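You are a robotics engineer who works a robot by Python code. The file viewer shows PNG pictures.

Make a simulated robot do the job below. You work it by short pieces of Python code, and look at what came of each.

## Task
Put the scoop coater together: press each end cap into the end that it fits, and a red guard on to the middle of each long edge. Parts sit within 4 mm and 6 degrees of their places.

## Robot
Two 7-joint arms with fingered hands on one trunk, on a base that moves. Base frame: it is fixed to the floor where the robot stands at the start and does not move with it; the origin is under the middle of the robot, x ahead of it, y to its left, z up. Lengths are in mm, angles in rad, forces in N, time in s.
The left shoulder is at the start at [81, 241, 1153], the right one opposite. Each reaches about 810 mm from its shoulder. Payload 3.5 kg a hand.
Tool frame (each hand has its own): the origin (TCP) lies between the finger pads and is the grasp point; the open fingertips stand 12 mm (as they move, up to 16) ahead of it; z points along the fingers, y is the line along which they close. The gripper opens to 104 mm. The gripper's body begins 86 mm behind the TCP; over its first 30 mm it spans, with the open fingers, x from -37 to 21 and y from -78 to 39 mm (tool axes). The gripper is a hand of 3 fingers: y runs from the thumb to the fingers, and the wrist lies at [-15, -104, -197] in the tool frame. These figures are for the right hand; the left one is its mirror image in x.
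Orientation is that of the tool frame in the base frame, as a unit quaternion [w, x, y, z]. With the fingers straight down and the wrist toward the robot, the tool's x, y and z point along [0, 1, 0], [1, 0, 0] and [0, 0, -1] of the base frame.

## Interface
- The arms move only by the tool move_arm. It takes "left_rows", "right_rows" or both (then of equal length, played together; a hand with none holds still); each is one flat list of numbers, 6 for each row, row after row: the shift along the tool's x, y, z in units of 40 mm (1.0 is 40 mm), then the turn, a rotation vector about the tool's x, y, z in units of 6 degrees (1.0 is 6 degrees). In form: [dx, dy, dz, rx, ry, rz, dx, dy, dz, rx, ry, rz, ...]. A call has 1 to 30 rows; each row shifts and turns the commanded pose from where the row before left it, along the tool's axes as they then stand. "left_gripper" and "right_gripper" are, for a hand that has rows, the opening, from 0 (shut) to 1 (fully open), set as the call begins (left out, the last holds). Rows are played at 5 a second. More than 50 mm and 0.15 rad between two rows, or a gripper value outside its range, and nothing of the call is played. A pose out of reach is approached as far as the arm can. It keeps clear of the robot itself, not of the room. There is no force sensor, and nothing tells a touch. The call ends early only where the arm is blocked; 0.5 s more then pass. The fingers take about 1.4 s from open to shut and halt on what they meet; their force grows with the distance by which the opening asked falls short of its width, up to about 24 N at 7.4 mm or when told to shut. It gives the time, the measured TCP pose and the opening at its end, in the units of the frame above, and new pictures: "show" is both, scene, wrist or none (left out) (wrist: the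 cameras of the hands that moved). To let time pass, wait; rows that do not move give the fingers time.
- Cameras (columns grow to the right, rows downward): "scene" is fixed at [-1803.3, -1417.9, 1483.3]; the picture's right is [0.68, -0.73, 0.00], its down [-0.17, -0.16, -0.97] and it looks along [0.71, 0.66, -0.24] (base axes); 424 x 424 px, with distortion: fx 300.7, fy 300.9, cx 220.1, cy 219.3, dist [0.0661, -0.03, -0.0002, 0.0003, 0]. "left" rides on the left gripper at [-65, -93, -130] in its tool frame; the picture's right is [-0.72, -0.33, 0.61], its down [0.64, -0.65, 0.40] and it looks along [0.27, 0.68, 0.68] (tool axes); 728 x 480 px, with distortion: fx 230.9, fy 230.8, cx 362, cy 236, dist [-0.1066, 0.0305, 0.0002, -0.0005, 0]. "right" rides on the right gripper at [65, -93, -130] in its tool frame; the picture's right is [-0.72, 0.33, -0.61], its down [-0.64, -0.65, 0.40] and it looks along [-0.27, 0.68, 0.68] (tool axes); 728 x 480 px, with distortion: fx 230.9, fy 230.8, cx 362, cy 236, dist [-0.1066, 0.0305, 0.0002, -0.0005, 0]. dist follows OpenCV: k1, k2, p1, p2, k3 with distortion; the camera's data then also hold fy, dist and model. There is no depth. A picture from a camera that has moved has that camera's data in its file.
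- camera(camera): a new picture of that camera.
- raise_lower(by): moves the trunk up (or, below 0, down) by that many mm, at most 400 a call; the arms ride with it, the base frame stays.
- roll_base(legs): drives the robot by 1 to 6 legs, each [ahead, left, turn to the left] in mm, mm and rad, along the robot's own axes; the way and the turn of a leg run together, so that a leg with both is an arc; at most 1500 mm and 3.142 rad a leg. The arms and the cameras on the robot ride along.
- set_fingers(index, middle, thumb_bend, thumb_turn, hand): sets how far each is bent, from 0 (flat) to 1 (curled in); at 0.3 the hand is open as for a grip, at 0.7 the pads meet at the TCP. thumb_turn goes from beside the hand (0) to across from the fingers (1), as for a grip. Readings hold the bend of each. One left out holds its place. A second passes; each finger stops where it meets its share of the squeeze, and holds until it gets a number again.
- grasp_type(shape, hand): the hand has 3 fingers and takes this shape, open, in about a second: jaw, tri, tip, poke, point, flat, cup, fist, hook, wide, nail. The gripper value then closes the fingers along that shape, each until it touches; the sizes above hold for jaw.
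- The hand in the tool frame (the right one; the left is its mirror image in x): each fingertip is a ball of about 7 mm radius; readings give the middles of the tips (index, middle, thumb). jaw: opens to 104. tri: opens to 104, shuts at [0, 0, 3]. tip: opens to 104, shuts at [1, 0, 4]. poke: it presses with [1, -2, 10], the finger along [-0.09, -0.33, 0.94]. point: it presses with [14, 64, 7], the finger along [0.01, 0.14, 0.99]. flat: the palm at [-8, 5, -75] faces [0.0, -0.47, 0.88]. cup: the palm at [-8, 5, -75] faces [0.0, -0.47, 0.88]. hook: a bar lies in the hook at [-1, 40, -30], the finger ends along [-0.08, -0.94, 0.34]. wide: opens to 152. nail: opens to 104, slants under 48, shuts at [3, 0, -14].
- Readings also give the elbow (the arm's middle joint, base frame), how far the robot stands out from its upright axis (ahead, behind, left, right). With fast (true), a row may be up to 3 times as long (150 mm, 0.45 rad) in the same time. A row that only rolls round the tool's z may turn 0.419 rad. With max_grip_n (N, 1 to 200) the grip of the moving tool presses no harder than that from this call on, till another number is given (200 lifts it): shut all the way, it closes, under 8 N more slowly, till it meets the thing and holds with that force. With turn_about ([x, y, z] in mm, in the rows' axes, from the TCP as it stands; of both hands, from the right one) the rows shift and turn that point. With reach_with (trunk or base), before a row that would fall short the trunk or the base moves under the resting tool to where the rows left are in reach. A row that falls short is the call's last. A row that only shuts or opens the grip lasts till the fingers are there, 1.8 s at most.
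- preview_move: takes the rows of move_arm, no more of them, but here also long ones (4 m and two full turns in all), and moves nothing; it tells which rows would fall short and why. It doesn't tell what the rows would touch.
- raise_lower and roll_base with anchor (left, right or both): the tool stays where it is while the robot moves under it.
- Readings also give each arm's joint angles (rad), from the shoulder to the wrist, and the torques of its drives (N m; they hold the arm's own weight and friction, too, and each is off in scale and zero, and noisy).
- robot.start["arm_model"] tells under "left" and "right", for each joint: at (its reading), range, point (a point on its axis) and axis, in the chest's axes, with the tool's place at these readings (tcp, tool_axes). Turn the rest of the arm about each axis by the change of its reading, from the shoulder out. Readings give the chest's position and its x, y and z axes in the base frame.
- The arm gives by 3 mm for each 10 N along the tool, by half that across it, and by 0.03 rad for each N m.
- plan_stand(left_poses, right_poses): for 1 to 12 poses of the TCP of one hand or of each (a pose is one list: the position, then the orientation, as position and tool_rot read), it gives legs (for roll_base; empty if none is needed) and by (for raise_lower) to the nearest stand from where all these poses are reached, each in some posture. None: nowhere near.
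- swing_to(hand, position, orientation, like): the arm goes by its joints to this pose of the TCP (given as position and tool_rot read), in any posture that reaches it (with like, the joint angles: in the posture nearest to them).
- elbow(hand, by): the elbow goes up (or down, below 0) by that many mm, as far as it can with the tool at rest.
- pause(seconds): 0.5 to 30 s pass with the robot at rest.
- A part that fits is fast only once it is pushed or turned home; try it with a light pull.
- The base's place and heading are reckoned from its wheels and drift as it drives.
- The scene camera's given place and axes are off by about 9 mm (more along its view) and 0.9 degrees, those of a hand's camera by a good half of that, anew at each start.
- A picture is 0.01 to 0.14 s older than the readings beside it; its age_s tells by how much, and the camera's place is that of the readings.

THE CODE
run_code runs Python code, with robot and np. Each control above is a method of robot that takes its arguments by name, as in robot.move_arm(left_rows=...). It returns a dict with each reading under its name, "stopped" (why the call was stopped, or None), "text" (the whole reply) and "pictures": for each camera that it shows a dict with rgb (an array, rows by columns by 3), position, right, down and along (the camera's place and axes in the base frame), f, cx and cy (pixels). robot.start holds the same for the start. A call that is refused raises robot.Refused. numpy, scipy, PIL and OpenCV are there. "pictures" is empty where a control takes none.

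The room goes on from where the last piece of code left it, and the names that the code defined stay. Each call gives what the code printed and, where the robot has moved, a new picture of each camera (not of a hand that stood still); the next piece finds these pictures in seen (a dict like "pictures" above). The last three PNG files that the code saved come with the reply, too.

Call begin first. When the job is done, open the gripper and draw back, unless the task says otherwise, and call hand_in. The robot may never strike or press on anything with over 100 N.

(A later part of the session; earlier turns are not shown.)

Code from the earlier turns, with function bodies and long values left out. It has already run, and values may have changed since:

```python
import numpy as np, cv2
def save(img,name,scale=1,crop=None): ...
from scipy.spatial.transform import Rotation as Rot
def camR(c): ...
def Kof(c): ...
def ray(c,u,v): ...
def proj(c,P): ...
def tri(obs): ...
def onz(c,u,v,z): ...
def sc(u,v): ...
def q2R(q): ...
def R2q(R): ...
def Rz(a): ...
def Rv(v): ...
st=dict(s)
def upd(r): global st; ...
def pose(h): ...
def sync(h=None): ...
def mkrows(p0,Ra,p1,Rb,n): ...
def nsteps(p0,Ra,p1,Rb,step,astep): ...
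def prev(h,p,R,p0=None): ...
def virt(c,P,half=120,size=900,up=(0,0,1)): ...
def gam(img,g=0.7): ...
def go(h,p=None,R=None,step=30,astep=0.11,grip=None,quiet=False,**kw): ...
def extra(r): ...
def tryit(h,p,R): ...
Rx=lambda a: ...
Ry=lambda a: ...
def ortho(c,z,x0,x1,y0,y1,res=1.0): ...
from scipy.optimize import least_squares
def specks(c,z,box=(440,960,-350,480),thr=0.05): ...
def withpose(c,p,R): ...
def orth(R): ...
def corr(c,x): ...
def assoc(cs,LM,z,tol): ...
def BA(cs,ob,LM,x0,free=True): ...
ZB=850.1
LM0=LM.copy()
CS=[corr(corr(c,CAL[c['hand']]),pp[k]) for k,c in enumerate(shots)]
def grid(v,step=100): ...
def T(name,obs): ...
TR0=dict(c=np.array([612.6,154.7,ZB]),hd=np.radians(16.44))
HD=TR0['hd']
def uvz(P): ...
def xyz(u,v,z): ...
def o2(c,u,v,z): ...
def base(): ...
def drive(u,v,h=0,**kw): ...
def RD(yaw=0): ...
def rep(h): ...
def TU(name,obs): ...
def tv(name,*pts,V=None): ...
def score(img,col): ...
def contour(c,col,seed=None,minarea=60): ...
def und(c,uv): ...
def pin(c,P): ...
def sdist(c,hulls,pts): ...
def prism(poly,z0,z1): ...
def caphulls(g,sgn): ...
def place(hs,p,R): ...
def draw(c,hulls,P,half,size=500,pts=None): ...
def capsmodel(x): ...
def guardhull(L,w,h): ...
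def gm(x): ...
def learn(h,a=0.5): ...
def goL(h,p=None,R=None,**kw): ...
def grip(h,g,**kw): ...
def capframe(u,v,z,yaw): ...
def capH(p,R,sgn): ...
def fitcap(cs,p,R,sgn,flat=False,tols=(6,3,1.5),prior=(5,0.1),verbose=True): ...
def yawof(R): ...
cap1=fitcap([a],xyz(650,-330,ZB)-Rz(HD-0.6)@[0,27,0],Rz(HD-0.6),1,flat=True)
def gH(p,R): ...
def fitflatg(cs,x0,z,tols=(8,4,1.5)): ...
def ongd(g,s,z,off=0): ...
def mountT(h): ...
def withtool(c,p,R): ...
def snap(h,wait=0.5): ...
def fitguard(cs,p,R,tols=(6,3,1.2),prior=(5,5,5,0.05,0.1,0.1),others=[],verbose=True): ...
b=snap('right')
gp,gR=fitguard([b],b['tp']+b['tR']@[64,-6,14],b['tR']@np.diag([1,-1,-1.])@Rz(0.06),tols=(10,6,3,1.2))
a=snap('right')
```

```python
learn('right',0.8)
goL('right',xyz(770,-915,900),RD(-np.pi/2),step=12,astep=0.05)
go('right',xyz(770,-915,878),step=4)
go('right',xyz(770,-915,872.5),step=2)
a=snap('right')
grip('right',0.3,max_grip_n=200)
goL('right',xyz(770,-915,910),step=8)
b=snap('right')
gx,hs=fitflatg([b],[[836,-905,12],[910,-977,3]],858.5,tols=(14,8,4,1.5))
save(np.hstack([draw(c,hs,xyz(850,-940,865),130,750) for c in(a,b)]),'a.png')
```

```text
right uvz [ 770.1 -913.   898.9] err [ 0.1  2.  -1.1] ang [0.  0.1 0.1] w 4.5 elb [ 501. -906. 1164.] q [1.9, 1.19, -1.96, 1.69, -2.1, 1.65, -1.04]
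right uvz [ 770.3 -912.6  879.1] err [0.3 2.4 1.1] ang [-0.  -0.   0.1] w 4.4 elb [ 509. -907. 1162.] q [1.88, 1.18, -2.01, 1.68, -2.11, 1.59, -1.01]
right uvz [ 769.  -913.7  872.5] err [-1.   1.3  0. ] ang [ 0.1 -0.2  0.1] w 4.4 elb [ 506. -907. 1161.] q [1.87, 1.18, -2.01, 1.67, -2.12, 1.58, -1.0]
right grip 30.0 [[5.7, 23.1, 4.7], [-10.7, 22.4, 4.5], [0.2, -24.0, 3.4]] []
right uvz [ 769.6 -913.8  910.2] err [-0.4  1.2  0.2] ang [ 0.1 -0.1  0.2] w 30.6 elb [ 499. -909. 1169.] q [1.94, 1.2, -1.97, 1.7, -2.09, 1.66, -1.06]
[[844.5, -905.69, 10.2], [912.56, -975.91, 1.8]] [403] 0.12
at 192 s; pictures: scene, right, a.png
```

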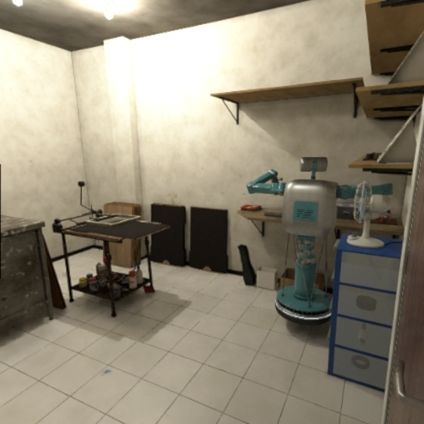

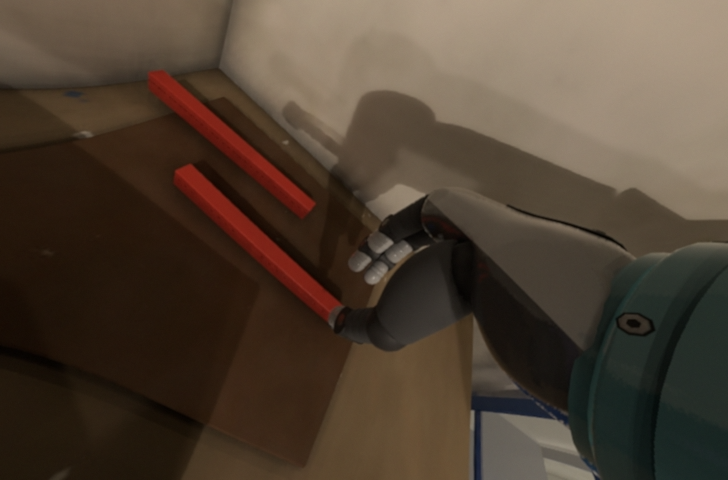

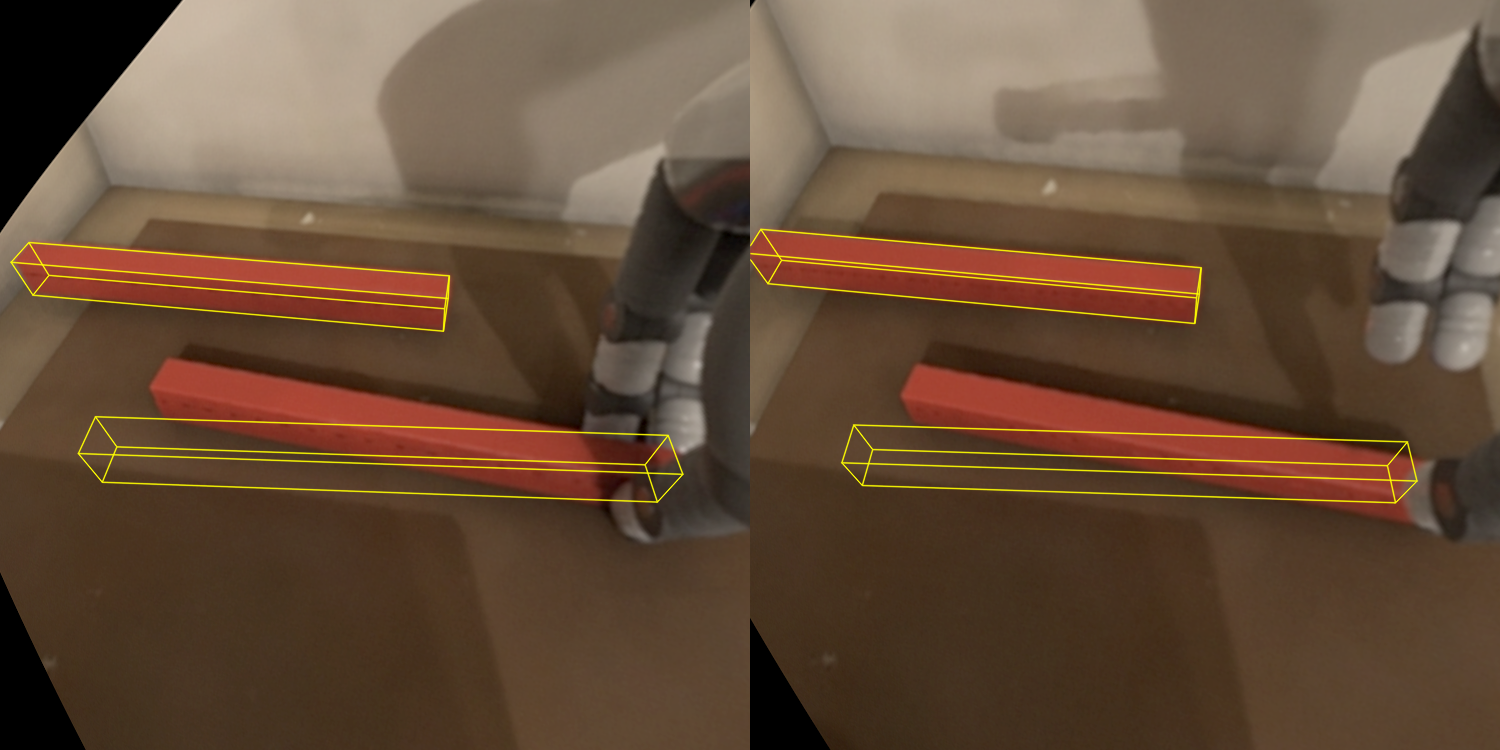

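```python
gx,hs=fitflatg([b],[[836,-916,-3],[912,-976,2]],858.5,tols=(14,8,4,1.5))
save(draw(b,hs,xyz(850,-940,865),130,750),'a.png')
def pickguard(h,g,z0,yawoff,s=2.0,up=40):
    R=RD(g[2]*.01+yawoff)
    goL(h,ongd(g,s,z0+50),R,grip=0.32,step=20)
    c=snap(h);gg,_=fitflatg([c],[g],z0+.5,tols=(5,3,1.5));g=gg[0];R=RD(g[2]*.01+yawoff)
    goL(h,ongd(g,s,z0+26),R,step=10)
    go(h,ongd(g,s,z0+13.5),R,step=4)
    grip(h,0.0,max_grip_n=14);upd(robot.pause(seconds=1.5))
    go(h,ongd(g,s,z0+20),R,step=2)
    goL(h,ongd(g,s,z0+up),R,step=10);print(st[h+'_fingertips'])
    return snap(h)
assert abs(gx[0,2])<8
c=pickguard('right',gx[0],858,-np.pi/2)
goL('right',xyz(830,-910,995),step=20)
```

```text
[[833.66, -914.74, -8.09], [912.56, -975.91, 1.8]] [669] 0.12
Traceback (most recent call last):
  File "code40", line 14, in <module>
    assert abs(gx[0,2])<8
           ^^^^^^^^^^^^^^
AssertionError
at 192 s; pictures: a.png
```

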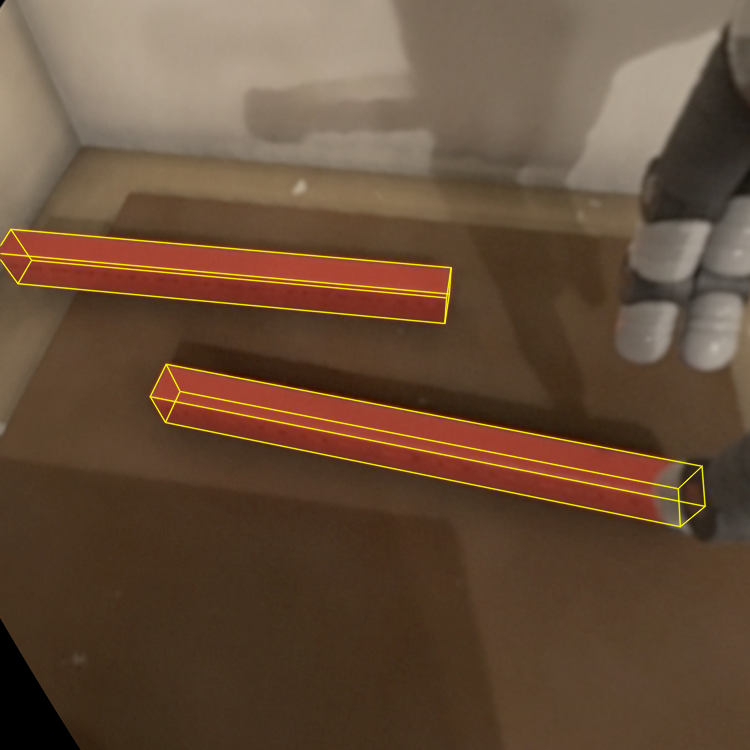

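```python
c=pickguard('right',gx[0],858,-np.pi/2)
if st['right_grip_width']>2: goL('right',xyz(830,-910,995),step=20)
```

```text
right uvz [ 835.7 -914.9  908.2] err [ 0.1 -0.   0.2] ang [-0.1  0.   0.4] w 31.7 elb [ 560. -870. 1166.] q [1.86, 0.95, -1.93, 1.31, -2.02, 1.61, -1.11]
[[833.08, -915.46, -7.85]] [209] 0.13
right uvz [ 834.7 -916.7  882.3] err [-0.4 -1.1 -1.7] ang [-0.1  0.   0.2] w 31.7 elb [ 568. -867. 1158.] q [1.81, 0.95, -1.94, 1.3, -2.03, 1.57, -1.09]
right uvz [ 834.4 -914.8  874.9] err [-0.7  0.8  3.4] ang [-0.1  0.  -0.5] w 31.7 elb [ 567. -861. 1154.] q [1.82, 0.93, -1.99, 1.28, -2.01, 1.54, -1.06]
right grip 10.4 [[6.1, 9.9, 3.4], [-11.1, 11.5, 4.5], [1.1, -12.1, 2.1]] []
right uvz [ 833.6 -916.7  879.1] err [-1.4 -1.1  1.1] ang [-0.1  0.1 -0.5] w 10.2 elb [ 566. -866. 1161.] q [1.83, 0.93, -1.98, 1.29, -2.01, 1.55, -1.07]
right uvz [ 834.7 -916.2  899.1] err [-0.3 -0.6  1.1] ang [-0.1  0.1 -0.5] w 10.2 elb [ 565. -869. 1168.] q [1.87, 0.95, -1.97, 1.31, -2.0, 1.59, -1.09]
[[7.3, 9.9, 3.1], [-10.9, 10.8, 3.0], [0.0, -13.4, 2.5]]
right uvz [ 829.6 -909.2  996. ] err [-0.4  0.8  1. ] ang [-0.1 -0.  -0.3] w 8.9 elb [ 554. -871. 1200.] q [2.05, 0.97, -1.91, 1.36, -1.98, 1.79, -1.19]
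at 202 s; pictures: scene, right
```

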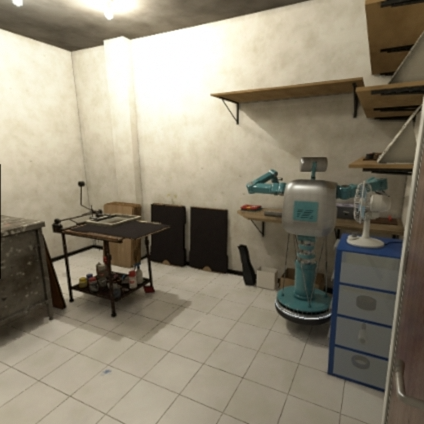

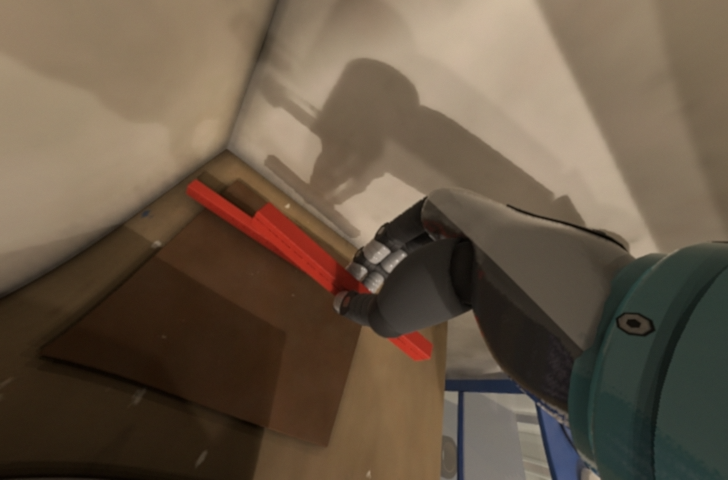

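```python
FL=np.diag([1,-1,-1.])
a=snap('right')
gp,gR=fitguard([a],a['tp']+a['tR']@[-2,-1,16],a['tR']@FL,prior=(5,1,3,0.05,0.1,0.1))
print(a['tR'].T@(gp-a['tp']),[uvz(gp+gR@[k,0,0]) for k in(-85,85)])
assert min((gp+gR@[k,0,0])[2] for k in(-85,85))>970
goL('right',xyz(815,-860,1005),RD(-0.6),step=20,astep=0.08)
goL('right',xyz(800,-280,1005),RD(-0.3),step=25,astep=0.08)
goL('right',xyz(830,-260,910),RD(0),step=15,astep=0.05)
a=snap('right');b=snap('left');print(st['right_grip_width'])
gp,gR=fitguard([a,b],a['tp']+a['tR']@[-2,-1,16],a['tR']@FL)
print(a['tR'].T@(gp-a['tp']),np.degrees(Rot.from_matrix(Rz(-HD-np.pi/2)@gR).as_rotvec()),[uvz(gp+gR@[k,0,0]) for k in(-85,85)])
save(np.hstack([draw(c,gH(gp,gR),gp,110,750) for c in(a,b)]),'a.png')
```

```text
fit dx [ 1.   0.5  1.4 -0.8  1.9 -4.5] n [228] med 0.13
[-1.1 -1.5 14.6] [array([ 744.3, -896.9,  983. ]), array([ 912.8, -919.1,  979.5])]
right uvz [ 814.9 -859.9 1004.2] err [-0.1  0.1 -0.8] ang [ 0.1  0.1 -0. ] w 9.0 elb [ 463. -921. 1188.] q [2.12, 1.32, -1.87, 1.84, -2.05, 1.34, -1.98]
right uvz [ 798.2 -279.5 1006.9] err [-1.8  0.5  1.9] ang [ 0.2 -0.   0.3] w 9.3 elb [ 645. -541. 1223.] q [2.0, -0.24, -1.68, 1.28, -1.92, 1.63, -1.35]
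right uvz [ 829.  -259.6  911. ] err [-1.   0.4  1. ] ang [ 0.  -0.3  0.2] w 8.6 elb [ 657. -544. 1136.] q [1.69, -0.22, -1.67, 1.2, -2.24, 1.4, -1.63]
8.6
fit dx [ 1.2  2.2  3.  -9.5 -2.1  1.3] n [277, 218] med 0.25
[-0.6 -2.4 13. ] [-5.7 -1.3  1. ] [array([ 827.8, -345.2,  896.6]), array([ 824.7, -175.2,  900.3])]
at 214 s; pictures: scene, right, a.png
```

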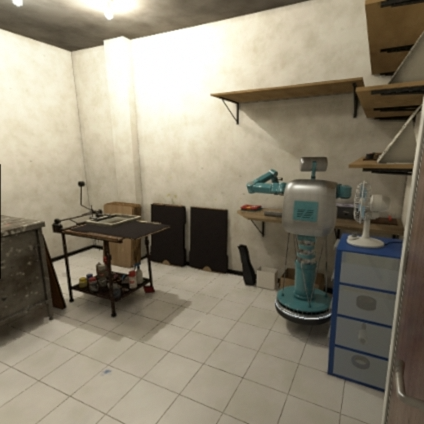

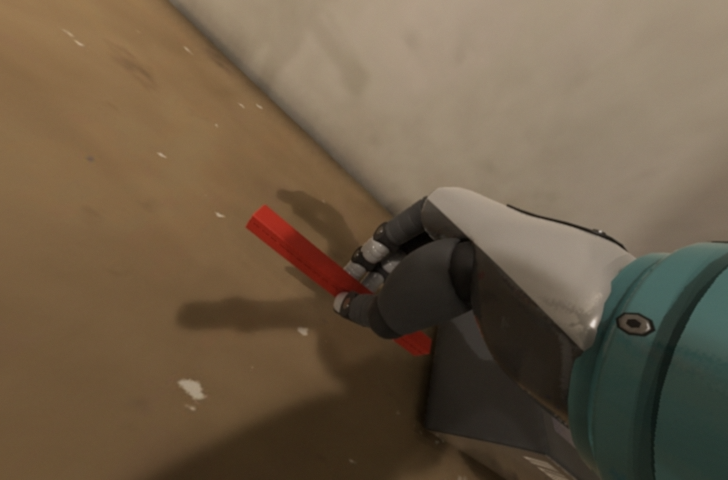

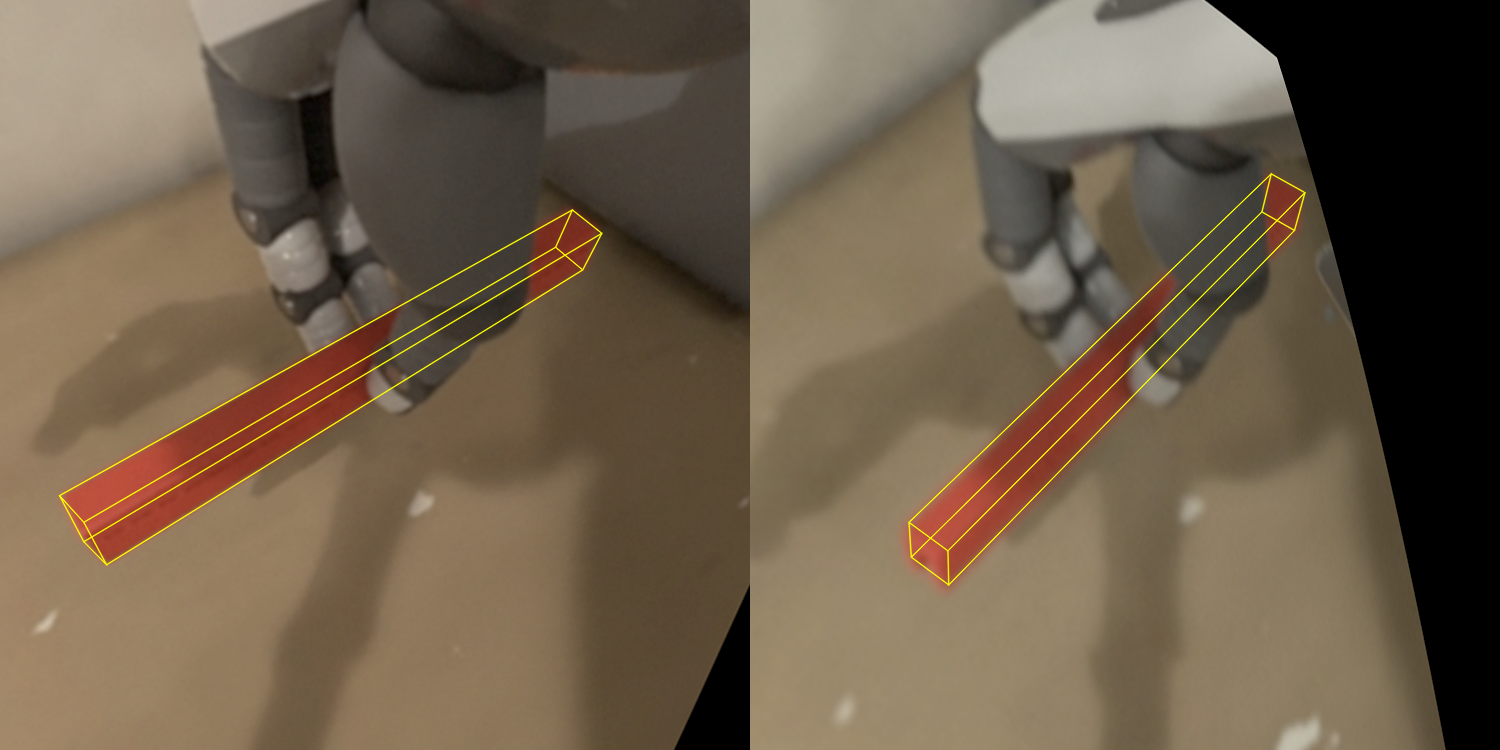

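```python
go('right',xyz(830,-260,872),step=8)
go('right',xyz(830,-260,863),step=2)
grip('right',0.3,max_grip_n=200)
goL('right',xyz(830,-260,915),step=10)
a=snap('right')
gA,hs=fitflatg([a],[[827,-260,158]],ZB+.5)
save(draw(a,hs,xyz(830,-260,860),110,750),'a.png')
goL('right',xyz(800,-280,1000),RD(-0.3),step=25)
goL('right',xyz(815,-860,1000),RD(-0.6),step=35)
goL('right',xyz(840,-940,970),RD(-1.55),step=25)
r=prev('right',ongd(gx[1],-22,871),RD(-1.55))
```

```text
right uvz [ 830.2 -259.2  872.1] err [0.2 0.8 0.1] ang [ 0.  -0.2  0.1] w 8.6 elb [ 651. -544. 1107.] q [1.59, -0.23, -1.68, 1.16, -2.33, 1.37, -1.63]
right uvz [ 829.7 -259.5  863.4] err [-0.3  0.5  0.4] ang [ 0.  -0.2  0.1] w 8.6 elb [ 649. -542. 1102.] q [1.58, -0.23, -1.69, 1.16, -2.34, 1.35, -1.62]
right grip 30.6 [[7.4, 23.0, 3.7], [-11.1, 22.0, 3.7], [0.0, -22.6, 2.5]] []
right uvz [ 828.8 -260.4  916.4] err [-1.2 -0.4  1.4] ang [ 0.  -0.2  0.3] w 31.4 elb [ 654. -547. 1129.] q [1.66, -0.22, -1.6, 1.2, -2.29, 1.44, -1.67]
[[827.1, -260.37, 156.61]] [242] 0.3
right uvz [ 798.6 -279.2 1000. ] err [-1.4  0.8  0. ] ang [0.3 0.  0.1] w 31.5 elb [ 654. -538. 1184.] q [1.85, -0.24, -1.54, 1.27, -2.11, 1.74, -1.4]
right uvz [ 812.2 -861.2 1001.1] err [-2.8 -1.2  1.1] ang [-0.1  0.2 -0. ] w 31.5 elb [ 467. -925. 1169.] q [1.87, 1.33, -1.58, 1.84, -2.09, 1.4, -2.01]
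right uvz [ 840.4 -938.5  970.2] err [0.4 1.5 0.2] ang [ 0.2  0.3 -0. ] w 31.5 elb [ 547. -881. 1165.] q [1.83, 1.02, -1.65, 1.29, -2.15, 1.73, -1.38]
every row is in reach
right fingertips at the last pose, as now bent (base frame): [[1143.0, -705.0, 867.0], [1126.0, -709.0, 867.0], [1123.0, -662.0, 868.0]]
at 228 s; pictures: scene, right, a.png
```

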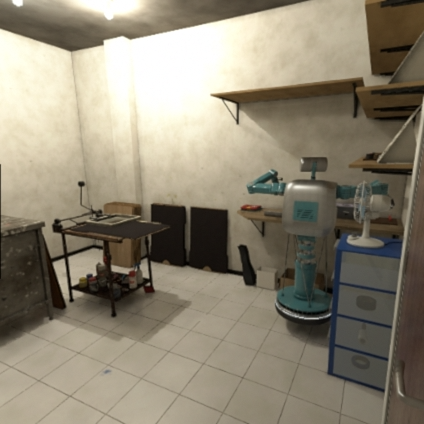

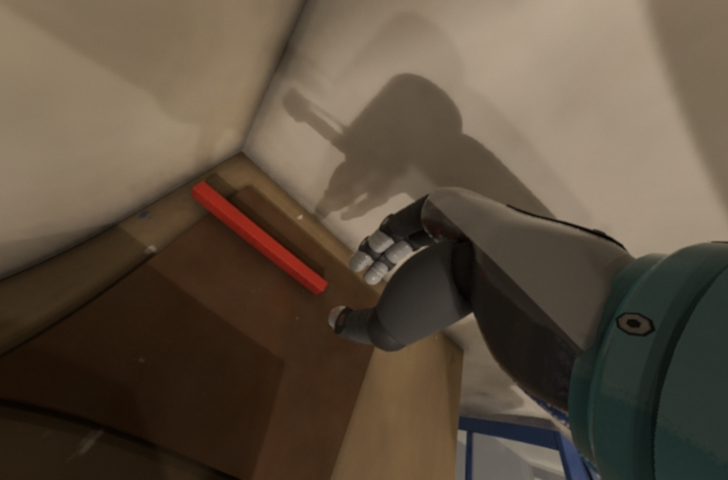

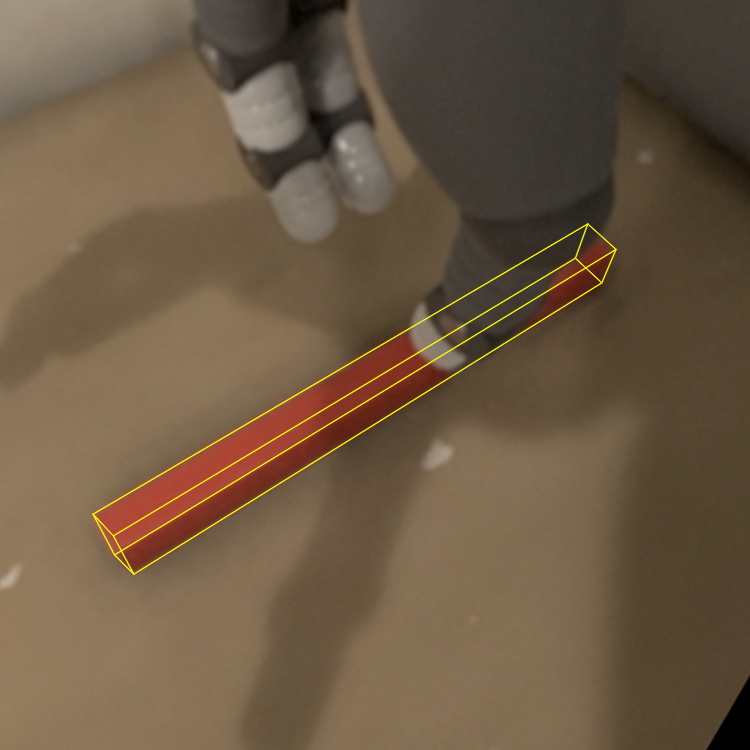

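```python
c=pickguard('right',gx[1],858,-np.pi/2,s=-22)
if st['right_grip_width']>2:
    goL('right',xyz(820,-930,940),step=15)
    goL('right',xyz(810,-910,1005),step=20)
    a=snap('right')
    gp,gR=fitguard([a],a['tp']+a['tR']@[22,-1,14],a['tR']@FL,prior=(5,1,3,0.05,0.1,0.1))
    print(a['tR'].T@(gp-a['tp']),[uvz(gp+gR@[k,0,0]) for k in(-85,85)])
```

```text
right uvz [ 891.8 -976.3  906.3] err [ 1.2  0.  -1.7] ang [-0.2  0.3 -0.2] w 32.5 elb [ 600. -830. 1137.] q [1.69, 0.78, -1.66, 0.74, -2.15, 1.44, -1.55]
[[912.2, -976.15, 1.84]] [273] 0.13
right uvz [ 890.7 -974.8  885.4] err [0.5 1.7 1.4] ang [-0.3  0.2 -0.2] w 32.5 elb [ 601. -827. 1126.] q [1.64, 0.77, -1.66, 0.72, -2.15, 1.4, -1.53]
right uvz [ 889.4 -977.3  872.4] err [-0.8 -0.7  0.9] ang [ 0.1 -0.2 -0.2] w 32.5 elb [ 604. -826. 1116.] q [1.61, 0.77, -1.66, 0.71, -2.15, 1.37, -1.52]
right grip 9.1 [[5.8, 10.9, 4.7], [-10.7, 10.3, 3.9], [-0.1, -11.8, 3.0]] []
right uvz [ 890.7 -977.7  876.9] err [ 0.5 -1.1 -1.1] ang [ 0.1 -0.2 -0.2] w 9.0 elb [ 599. -830. 1124.] q [1.62, 0.77, -1.66, 0.72, -2.15, 1.38, -1.52]
right uvz [ 889.9 -978.8  898.4] err [-0.3 -2.2  0.4] ang [ 0.1 -0.2 -0.2] w 9.0 elb [ 599. -835. 1132.] q [1.66, 0.79, -1.66, 0.75, -2.16, 1.42, -1.53]
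[[5.8, 10.9, 4.7], [-10.7, 10.3, 3.9], [-0.1, -11.8, 3.0]]
right uvz [ 818.9 -929.8  941.2] err [-1.1  0.2  1.2] ang [ 0.1 -0.3  0.3] w 9.4 elb [ 529. -894. 1152.] q [1.76, 1.1, -1.64, 1.44, -2.17, 1.71, -1.28]
right uvz [ 809.5 -911.8 1003.7] err [-0.5 -1.8 -1.3] ang [ 0.2 -0.1  0.2] w 9.4 elb [ 525. -895. 1175.] q [1.87, 1.1, -1.59, 1.52, -2.14, 1.88, -1.31]
fit dx [-0.  -0.   0.6  0.8  2.  -1.1] n [306] med 0.11
[21.8 -1.1 13.4] [array([ 746.6, -911.1,  992. ]), array([ 916.6, -909. ,  989.5])]
at 241 s; pictures: scene, right
```

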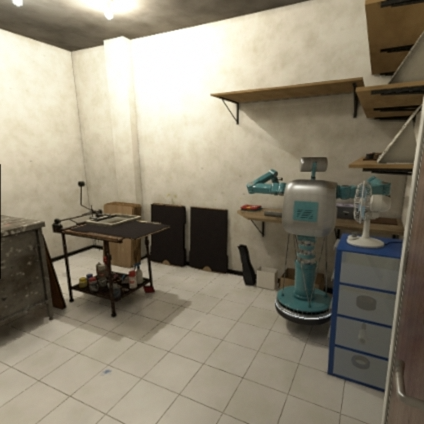

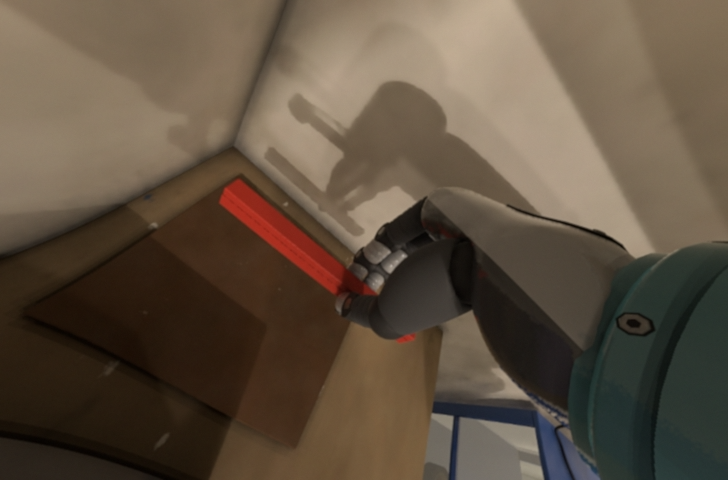

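```python
goL('right',xyz(815,-860,1005),RD(-0.6),step=20,astep=0.08)
goL('right',xyz(800,-300,1005),RD(-0.3),step=25,astep=0.08)
def Ru(a): return Rv(xyz(a,0,0))
def Rvv(a): return Rv(xyz(0,a,0))
goL('right',xyz(750,-290,950),Ru(0.7)@RD(0),step=15,astep=0.07)
goL('left',xyz(840,-60,1000),RD(-1.1),grip=0.3)
goL('left',xyz(845,-150,965),RD(-1.1),step=15)
b=snap('left');a=snap('right')
gp,gR=fitguard([a,b],a['tp']+a['tR']@[22,-1,13.5],a['tR']@FL)
E=gp+gR@[85,0,8]
print(np.linalg.norm(E-b['position']))
save(np.hstack([gam(virt(b,E,22,700)['rgb']),draw(b,gH(gp,gR),E,60,700)]),'a.png')
```

```text
right uvz [ 814.8 -860.4 1004.2] err [-0.2 -0.4 -0.8] ang [-0.2  0.3 -0.2] w 9.4 elb [ 466. -922. 1166.] q [1.84, 1.32, -1.55, 1.83, -2.09, 1.4, -2.01]
right uvz [ 798.9 -301.4 1005.8] err [-1.1 -1.4  0.8] ang [ 0.2 -0.1  0.1] w 7.3 elb [ 658. -562. 1195.] q [1.88, -0.16, -1.57, 1.37, -2.06, 1.73, -1.36]
right uvz [ 749.3 -287.8  950.6] err [-0.7  2.2  0.6] ang [0.3 0.1 0. ] w 7.4 elb [ 651. -707. 1092.] q [1.52, 0.33, -1.58, 2.03, -2.61, 1.13, -1.01]
left uvz [ 839.7  -60.1 1000.2] err [-0.3 -0.1  0.2] ang [-0.   0.2 -0.2] w 30.9 elb [ 550.   76. 1095.] q [1.3, 0.95, -0.71, 1.38, 1.68, -1.54, -0.77]
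left uvz [ 845.8 -151.5  964.8] err [ 0.8 -1.5 -0.2] ang [-0.   0.1 -0.1] w 30.9 elb [ 569.   52. 1068.] q [1.24, 0.83, -0.77, 1.53, 1.55, -1.41, -0.56]
fit dx [ 0.1 -0.2 -0.5 -6.4  2.4 -0.8] n [297, 34] med 0.16
127.29579915550241
at 257 s; pictures: scene, right, left, a.png
```

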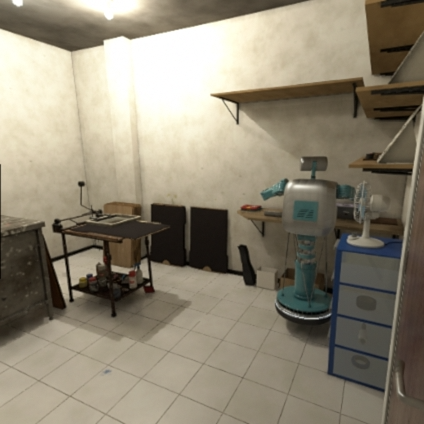

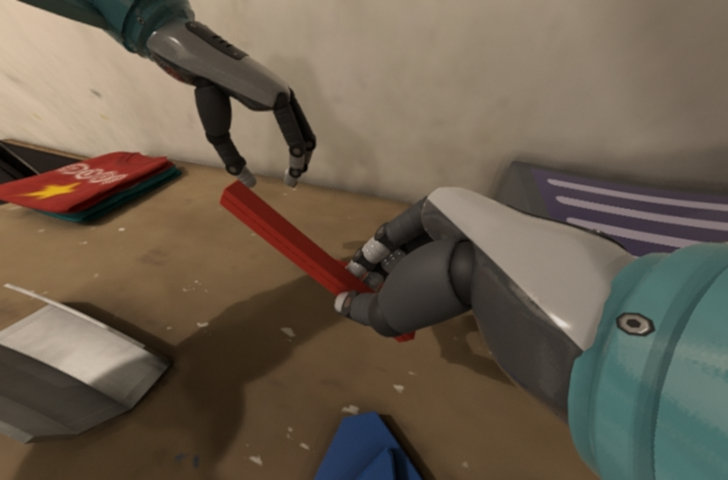

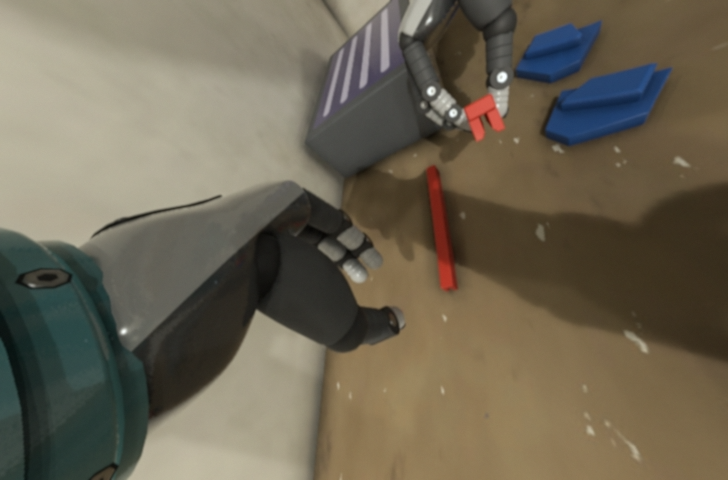

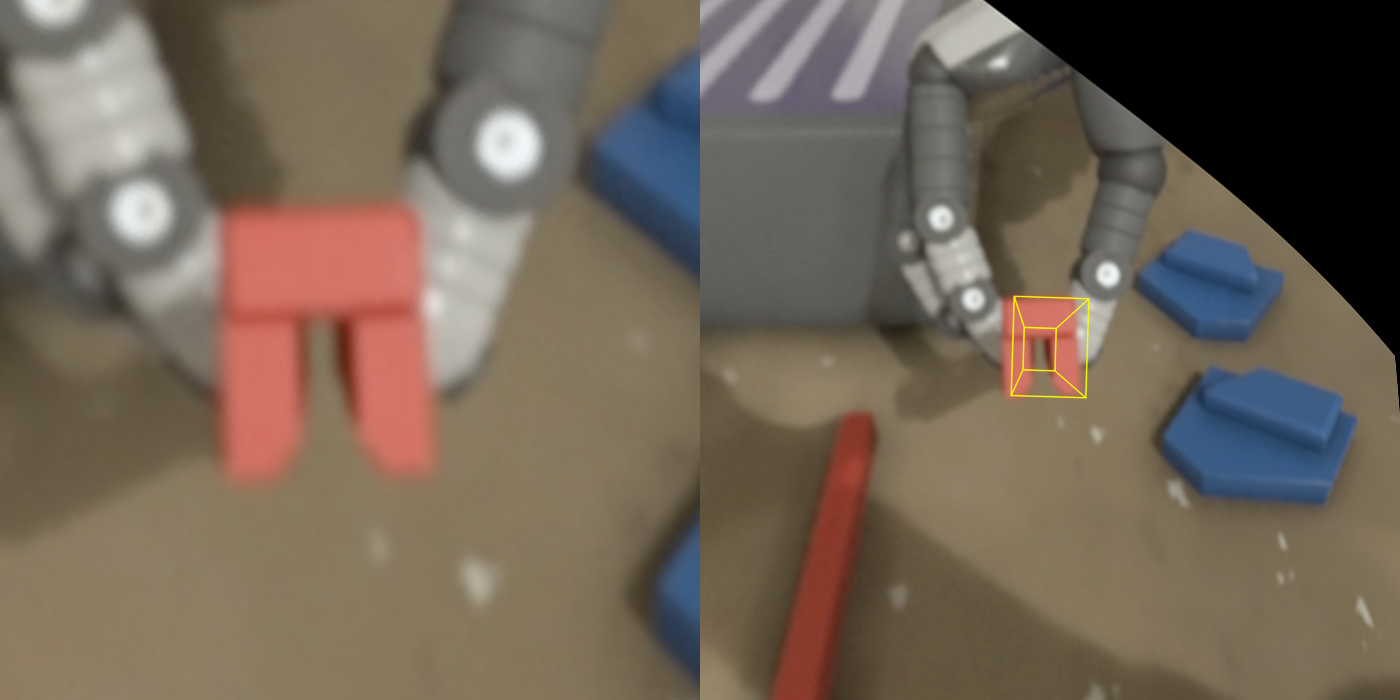

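```python
goL('left',xyz(840,-60,1000),RD(-1.1))
goL('left',xyz(780,0,1040),RD(0))
goL('right',xyz(765,-282,920),RD(0),step=15,astep=0.07)
a=snap('right');gp,gR=fitguard([a],a['tp']+a['tR']@[22,-1,13.5],a['tR']@FL,prior=(5,1,2,0.05,0.1,0.1))
print([uvz(gp+gR@[k,0,0]) for k in(-85,85)])
go('right',xyz(765,-282,874),step=8)
go('right',xyz(765,-282,863),step=2)
grip('right',0.3,max_grip_n=200)
goL('right',xyz(765,-282,915),step=10)
goL('right',xyz(750,-300,990),step=20)
a=snap('right')
gB,hs=fitflatg([a],[gA[0],[762,-260,157]],ZB+.5)
save(draw(a,hs,xyz(790,-260,860),130,750),'a.png')
```

```text
left uvz [ 839.8  -59.6 1001.2] err [-0.2  0.4  1.2] ang [-0.1  0.1 -0.2] w 30.9 elb [ 551.   75. 1090.] q [1.29, 0.94, -0.68, 1.38, 1.66, -1.55, -0.76]
left uvz [ 779.8    1.2 1040.1] err [-0.2  1.2  0.1] ang [ 0.  -0.3  0.2] w 30.9 elb [ 446.  132. 1130.] q [1.18, 1.38, -0.66, 2.0, 1.28, -1.4, 0.56]
right uvz [ 765.1 -282.6  920.6] err [ 0.1 -0.6  0.6] ang [ 0.   0.2 -0. ] w 8.3 elb [ 660. -576. 1142.] q [1.73, -0.11, -1.66, 1.57, -2.22, 1.57, -1.42]
fit dx [ 0.6 -0.3 -0.9 -1.3  4.7  0.1] n [228] med 0.09
[array([ 764.5, -344.5,  909.6]), array([ 764.7, -174.7,  902. ])]
right uvz [ 765. -283.  874.] err [-0. -1.  0.] ang [ 0.1  0.2 -0.2] w 8.3 elb [ 656. -576. 1093.] q [1.54, -0.11, -1.65, 1.53, -2.4, 1.57, -1.47]
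right uvz [ 764.8 -282.6  863.1] err [-0.2 -0.6  0.1] ang [ 0.2  0.1 -0.2] w 8.3 elb [ 654. -579. 1088.] q [1.53, -0.12, -1.66, 1.52, -2.42, 1.56, -1.46]
right grip 29.2 [[5.6, 22.3, 4.1], [-11.0, 21.3, 5.0], [0.1, -24.6, 3.6]] []
right uvz [ 765.1 -282.6  913.8] err [ 0.1 -0.6 -1.2] ang [ 0.1  0.2 -0. ] w 28.9 elb [ 662. -576. 1118.] q [1.62, -0.11, -1.58, 1.56, -2.33, 1.63, -1.48]
right uvz [ 750.2 -298.9  991.2] err [0.2 1.1 1.2] ang [ 0.2 -0.1 -0.1] w 28.9 elb [ 666. -592. 1178.] q [1.82, -0.05, -1.53, 1.69, -2.12, 1.69, -1.45]
[[827.11, -259.57, 156.48], [763.85, -259.43, 157.82]] [496] 0.27
at 272 s; pictures: scene, right, left, a.png
```

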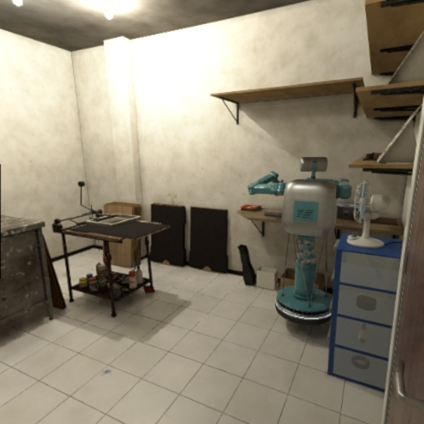

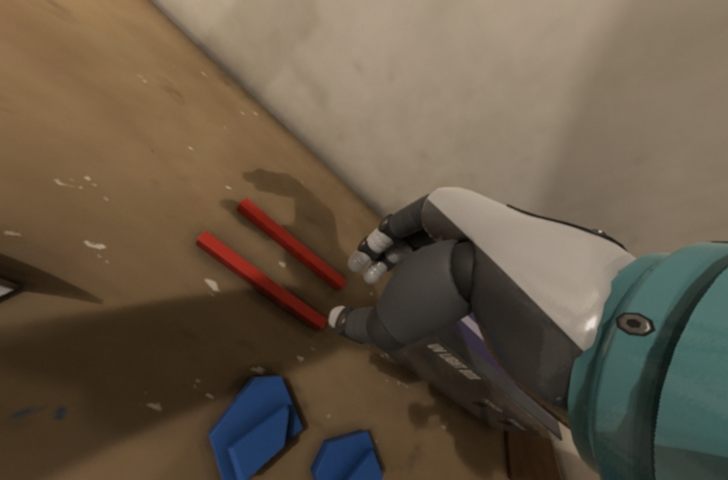

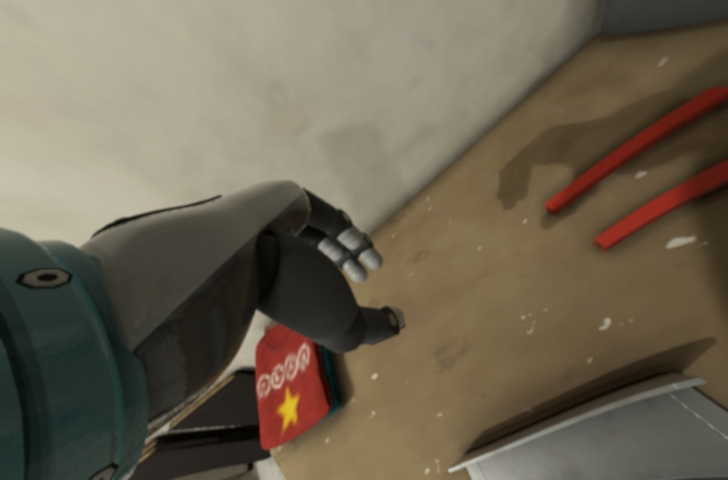

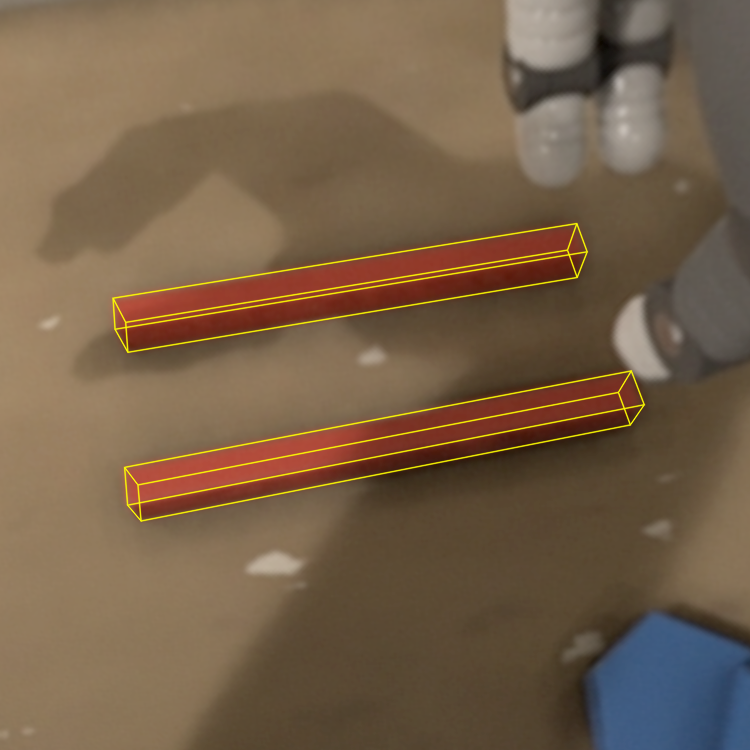

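```python
drive(280,-120,0)
drive(80,-100,0)
rep('left');rep('right')
goL('right',xyz(640,-200,970),RD(0),grip=0.82)
goL('left',xyz(640,120,990),RD(0))
a=snap('right');b=snap('left')
LMu=np.array([uvz([*l,ZB])[:2] for l in LM0])
def relocate(c,tol=(25,8,3),LMs=None):
    sp=specks(c,ZB);P=np.array([q[0][:2] for q in sp]);L=LM0 if LMs is None else LMs
    best=None
    for p in P:
        for l in L:
            if np.linalg.norm(p-l)<45:
                d=np.linalg.norm((P+(l-p))[:,None]-L[None],axis=2).min(1);sc_=np.minimum(d,6).sum()
                if best is None or sc_<best[0]:best=(sc_,l-p)
    t=best[1];th=0;c0=P.mean(0)
    for tl in(7,4,2):
        Q=(P-c0)@Rz(th)[:2,:2].T+c0+t;D=np.linalg.norm(Q[:,None]-L[None],axis=2);m=D.min(1)<tl;A=P[m]-c0;B=L[D.argmin(1)[m]]-c0
        a0,b0=A-A.mean(0),B-B.mean(0);th=np.arctan2((a0[:,0]*b0[:,1]-a0[:,1]*b0[:,0]).sum(),(a0*b0).sum());t=B.mean(0)-Rz(th)[:2,:2]@A.mean(0)
    R=Rz(th);tt=np.r_[c0+t-R[:2,:2]@c0,0]
    print('n',m.sum(),'rot deg',round(np.degrees(th),2),'trough now at',uvz(R.T@(TR0['c']-tt)),'res',D.min(1)[m].mean().round(2))
    return R,tt
relocate(a);relocate(b)
```

```text
base [279.952, -117.639, 0.007] [301.8, -33.6, 0.294] None []
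base [82.626, -106.54, -0.001] [109.4, -78.8, 0.286] None []
left uvz [ 574.1  295.2 1040.2] err [0. 0. 0.] ang [0. 0. 0.] w 30.9 elb [ 240.  427. 1131.] q [1.19, 1.38, -0.66, 2.0, 1.28, -1.4, 0.56]
right uvz [545.4  -3.  992.6] err [0. 0. 0.] ang [0. 0. 0.] w 28.9 elb [ 462. -298. 1179.] q [1.82, -0.05, -1.53, 1.69, -2.12, 1.69, -1.45]
right uvz [ 640.4 -200.5  967.4] err [ 0.4 -0.5 -2.6] ang [0.2 0.1 0.1] w 87.5 elb [ 434. -477. 1165.] q [1.78, 0.55, -1.58, 1.85, -2.16, 1.41, -1.79]
left uvz [641.4 120.4 990.1] err [1.4 0.4 0.1] ang [ 0.2 -0.   0.1] w 30.9 elb [ 378.  333. 1072.] q [1.3, 0.78, -0.87, 1.95, 0.85, -1.63, 0.87]
n 10 rot deg -0.18 trough now at [633.9 -23.3 850.1] res 0.37
n 11 rot deg -0.11 trough now at [634.1 -22.4 850.1] res 0.35
at 281 s; pictures: scene, right, left
```

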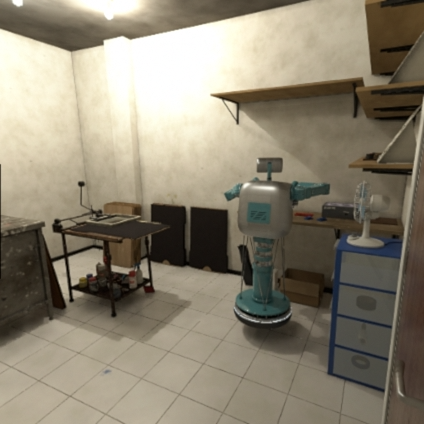

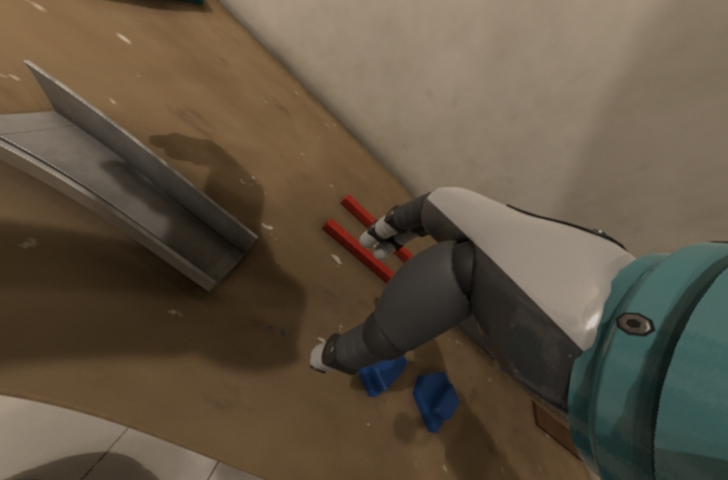

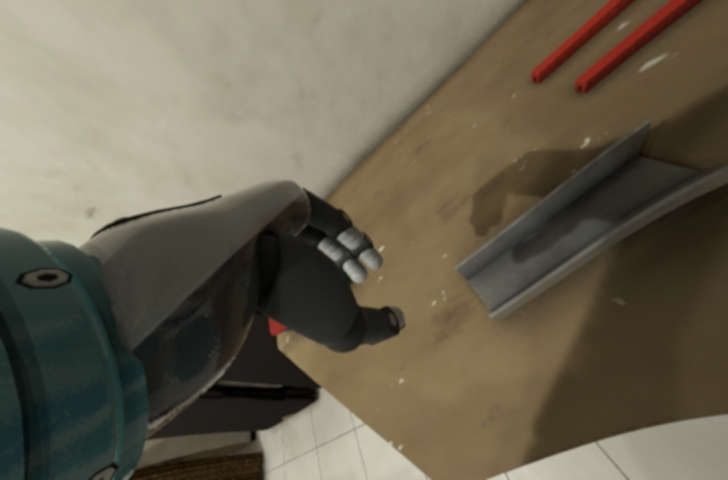

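```python
allp=[]
for c in CS[:23]:
    for P,uv,am in specks(c,ZB,box=(440,1000,-380,500),thr=0.05): allp.append(np.r_[P[:2],np.linalg.norm(P-c['position'])])
allp=np.array(allp)
from scipy.cluster.hierarchy import fclusterdata
lab=fclusterdata(allp[:,:2],2.0,criterion='distance',method='single');MAP0=[]
for l in np.unique(lab):
    q=allp[lab==l]
    if len(q)>=4 and q[:,:2].std(0).max()<0.9: MAP0.append(np.average(q[:,:2],0,q[:,2]**-3.))
MAP0=np.array(MAP0);print(len(MAP0))
Ra,ta=relocate(a,LMs=MAP0);Rb,tb=relocate(b,LMs=MAP0)
Rm=orth(Ra+Rb);ctr=xyz(650,-50,ZB);tm=((Ra@ctr+ta)+(Rb@ctr+tb))/2-Rm@ctr
def setmap(Rm,tm):
    global MAP
    MAP=(np.c_[MAP0,np.full(len(MAP0),ZB)]-tm)@Rm
setmap(Rm,tm)
TRp=Rm.T@(TR0['c']-tm);TRR=Rm.T@Rz(HD);print(uvz(TRp),yawof(TRR))
def refine(c,verbose=True):
    sp=specks(c,ZB,box=(440,1000,-380,500));
    if len(sp)<3: return c
    P=np.array([q[0] for q in sp]);uv=np.array([q[1] for q in sp]);D=np.linalg.norm(P[:,None]-MAP[None],axis=2);m=D.min(1)<4.5
    if m.sum()<3: return c
    L=MAP[D.argmin(1)[m]];uv=uv[m]
    mk=lambda x:withtool(c,c['tp']+x[:3],Rv(x[3:]*1e-3)@c['tR'])
    so=least_squares(lambda x:np.r_[((proj(mk(x),L)-uv)/0.25).ravel(),x/[.8,.8,.6,2,2,2]],np.zeros(6),loss='soft_l1')
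    if verbose: print('refine n',m.sum(),'d',uvz(so.x[:3]),so.x[3:].round(1),'res',(np.median(np.abs(so.fun[:-6]))*.25).round(2))
    return mk(so.x)
goL('right',xyz(650,-340,930),RD(-0.59))
a=snap('right');a=refine(a)
cap1=fitcap([a],*cap1,1,flat=True,tols=(10,5,2));print(uvz(cap1[0]),yawof(cap1[1]))
def RS(phi,th): return RD(phi-np.pi/2)@Ry(np.radians(th))
for phi in(0,0.5,1.0,np.pi/2):
    print(phi);r=prev('right',xyz(560,-230,885),RS(phi,82))
save(draw(a,capH(*cap1,1),cap1[0]+cap1[1]@[0,30,10],70,700),'a.png')
```

```text
35
n 11 rot deg -0.18 trough now at [633.9 -23.2 850.1] res 0.34
n 12 rot deg -0.11 trough now at [634.2 -22.4 850.1] res 0.41
[634.  -22.8 850.1] 0.0025602056124423567
right uvz [ 650.8 -340.7  929.1] err [ 0.8 -0.7 -0.9] ang [ 0.   0.3 -0.1] w 87.5 elb [ 403. -528. 1143.] q [1.71, 0.75, -1.62, 1.84, -2.25, 1.59, -1.45]
refine n 13 d [0.2 0.  0.2] [-0.3 -0.4  1.4] res 0.09
fit dx [3.2 1.2 0. ] n [234] med 0.23
[ 637.3 -352.8  850.1] -0.5871450378239103
0
right hand would fall short: row 12, 13 (row 12: joint 3, 6 at its end (1 is at the shoulder); short by 6.0 mm and 0.07 rad; another posture of the arm reaches the last pose; with reach_with the robot looks for a place from which the rows are in reach)
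right fingertips at the last pose, as now bent (base frame): [[621.0, -109.0, 890.0], [619.0, -110.0, 873.0], [591.0, -13.0, 883.0]]
0.5
right hand would fall short: row 7, 8, 9, 10, 11 (row 7: joint 3, 5 at its end (1 is at the shoulder); short by 13.0 mm and 0.14 rad; another posture of the arm reaches the last pose; with reach_with the robot looks for a place from which the rows are in reach)
right fingertips at the last pose, as now bent (base frame): [[641.0, -95.0, 890.0], [639.0, -96.0, 873.0], [568.0, -25.0, 883.0]]
1.0
right hand would fall short: row 6, 7, 8, 9, 10, 11 (row 6: joint 5 at its end (1 is at the shoulder); short by 4.0 mm and 0.035 rad; another posture of the arm reaches the last pose; with reach_with the robot looks for a place from which the rows are in reach)
right fingertips at the last pose, as now bent (base frame): [[652.0, -72.0, 890.0], [651.0, -74.0, 873.0], [554.0, -46.0, 883.0]]
1.5707963267948966
every row is in reach
right fingertips at the last pose, as now bent (base frame): [[649.0, -44.0, 890.0], [650.0, -46.0, 873.0], [553.0, -74.0, 883.0]]
at 284 s; pictures: scene, right, a.png
```

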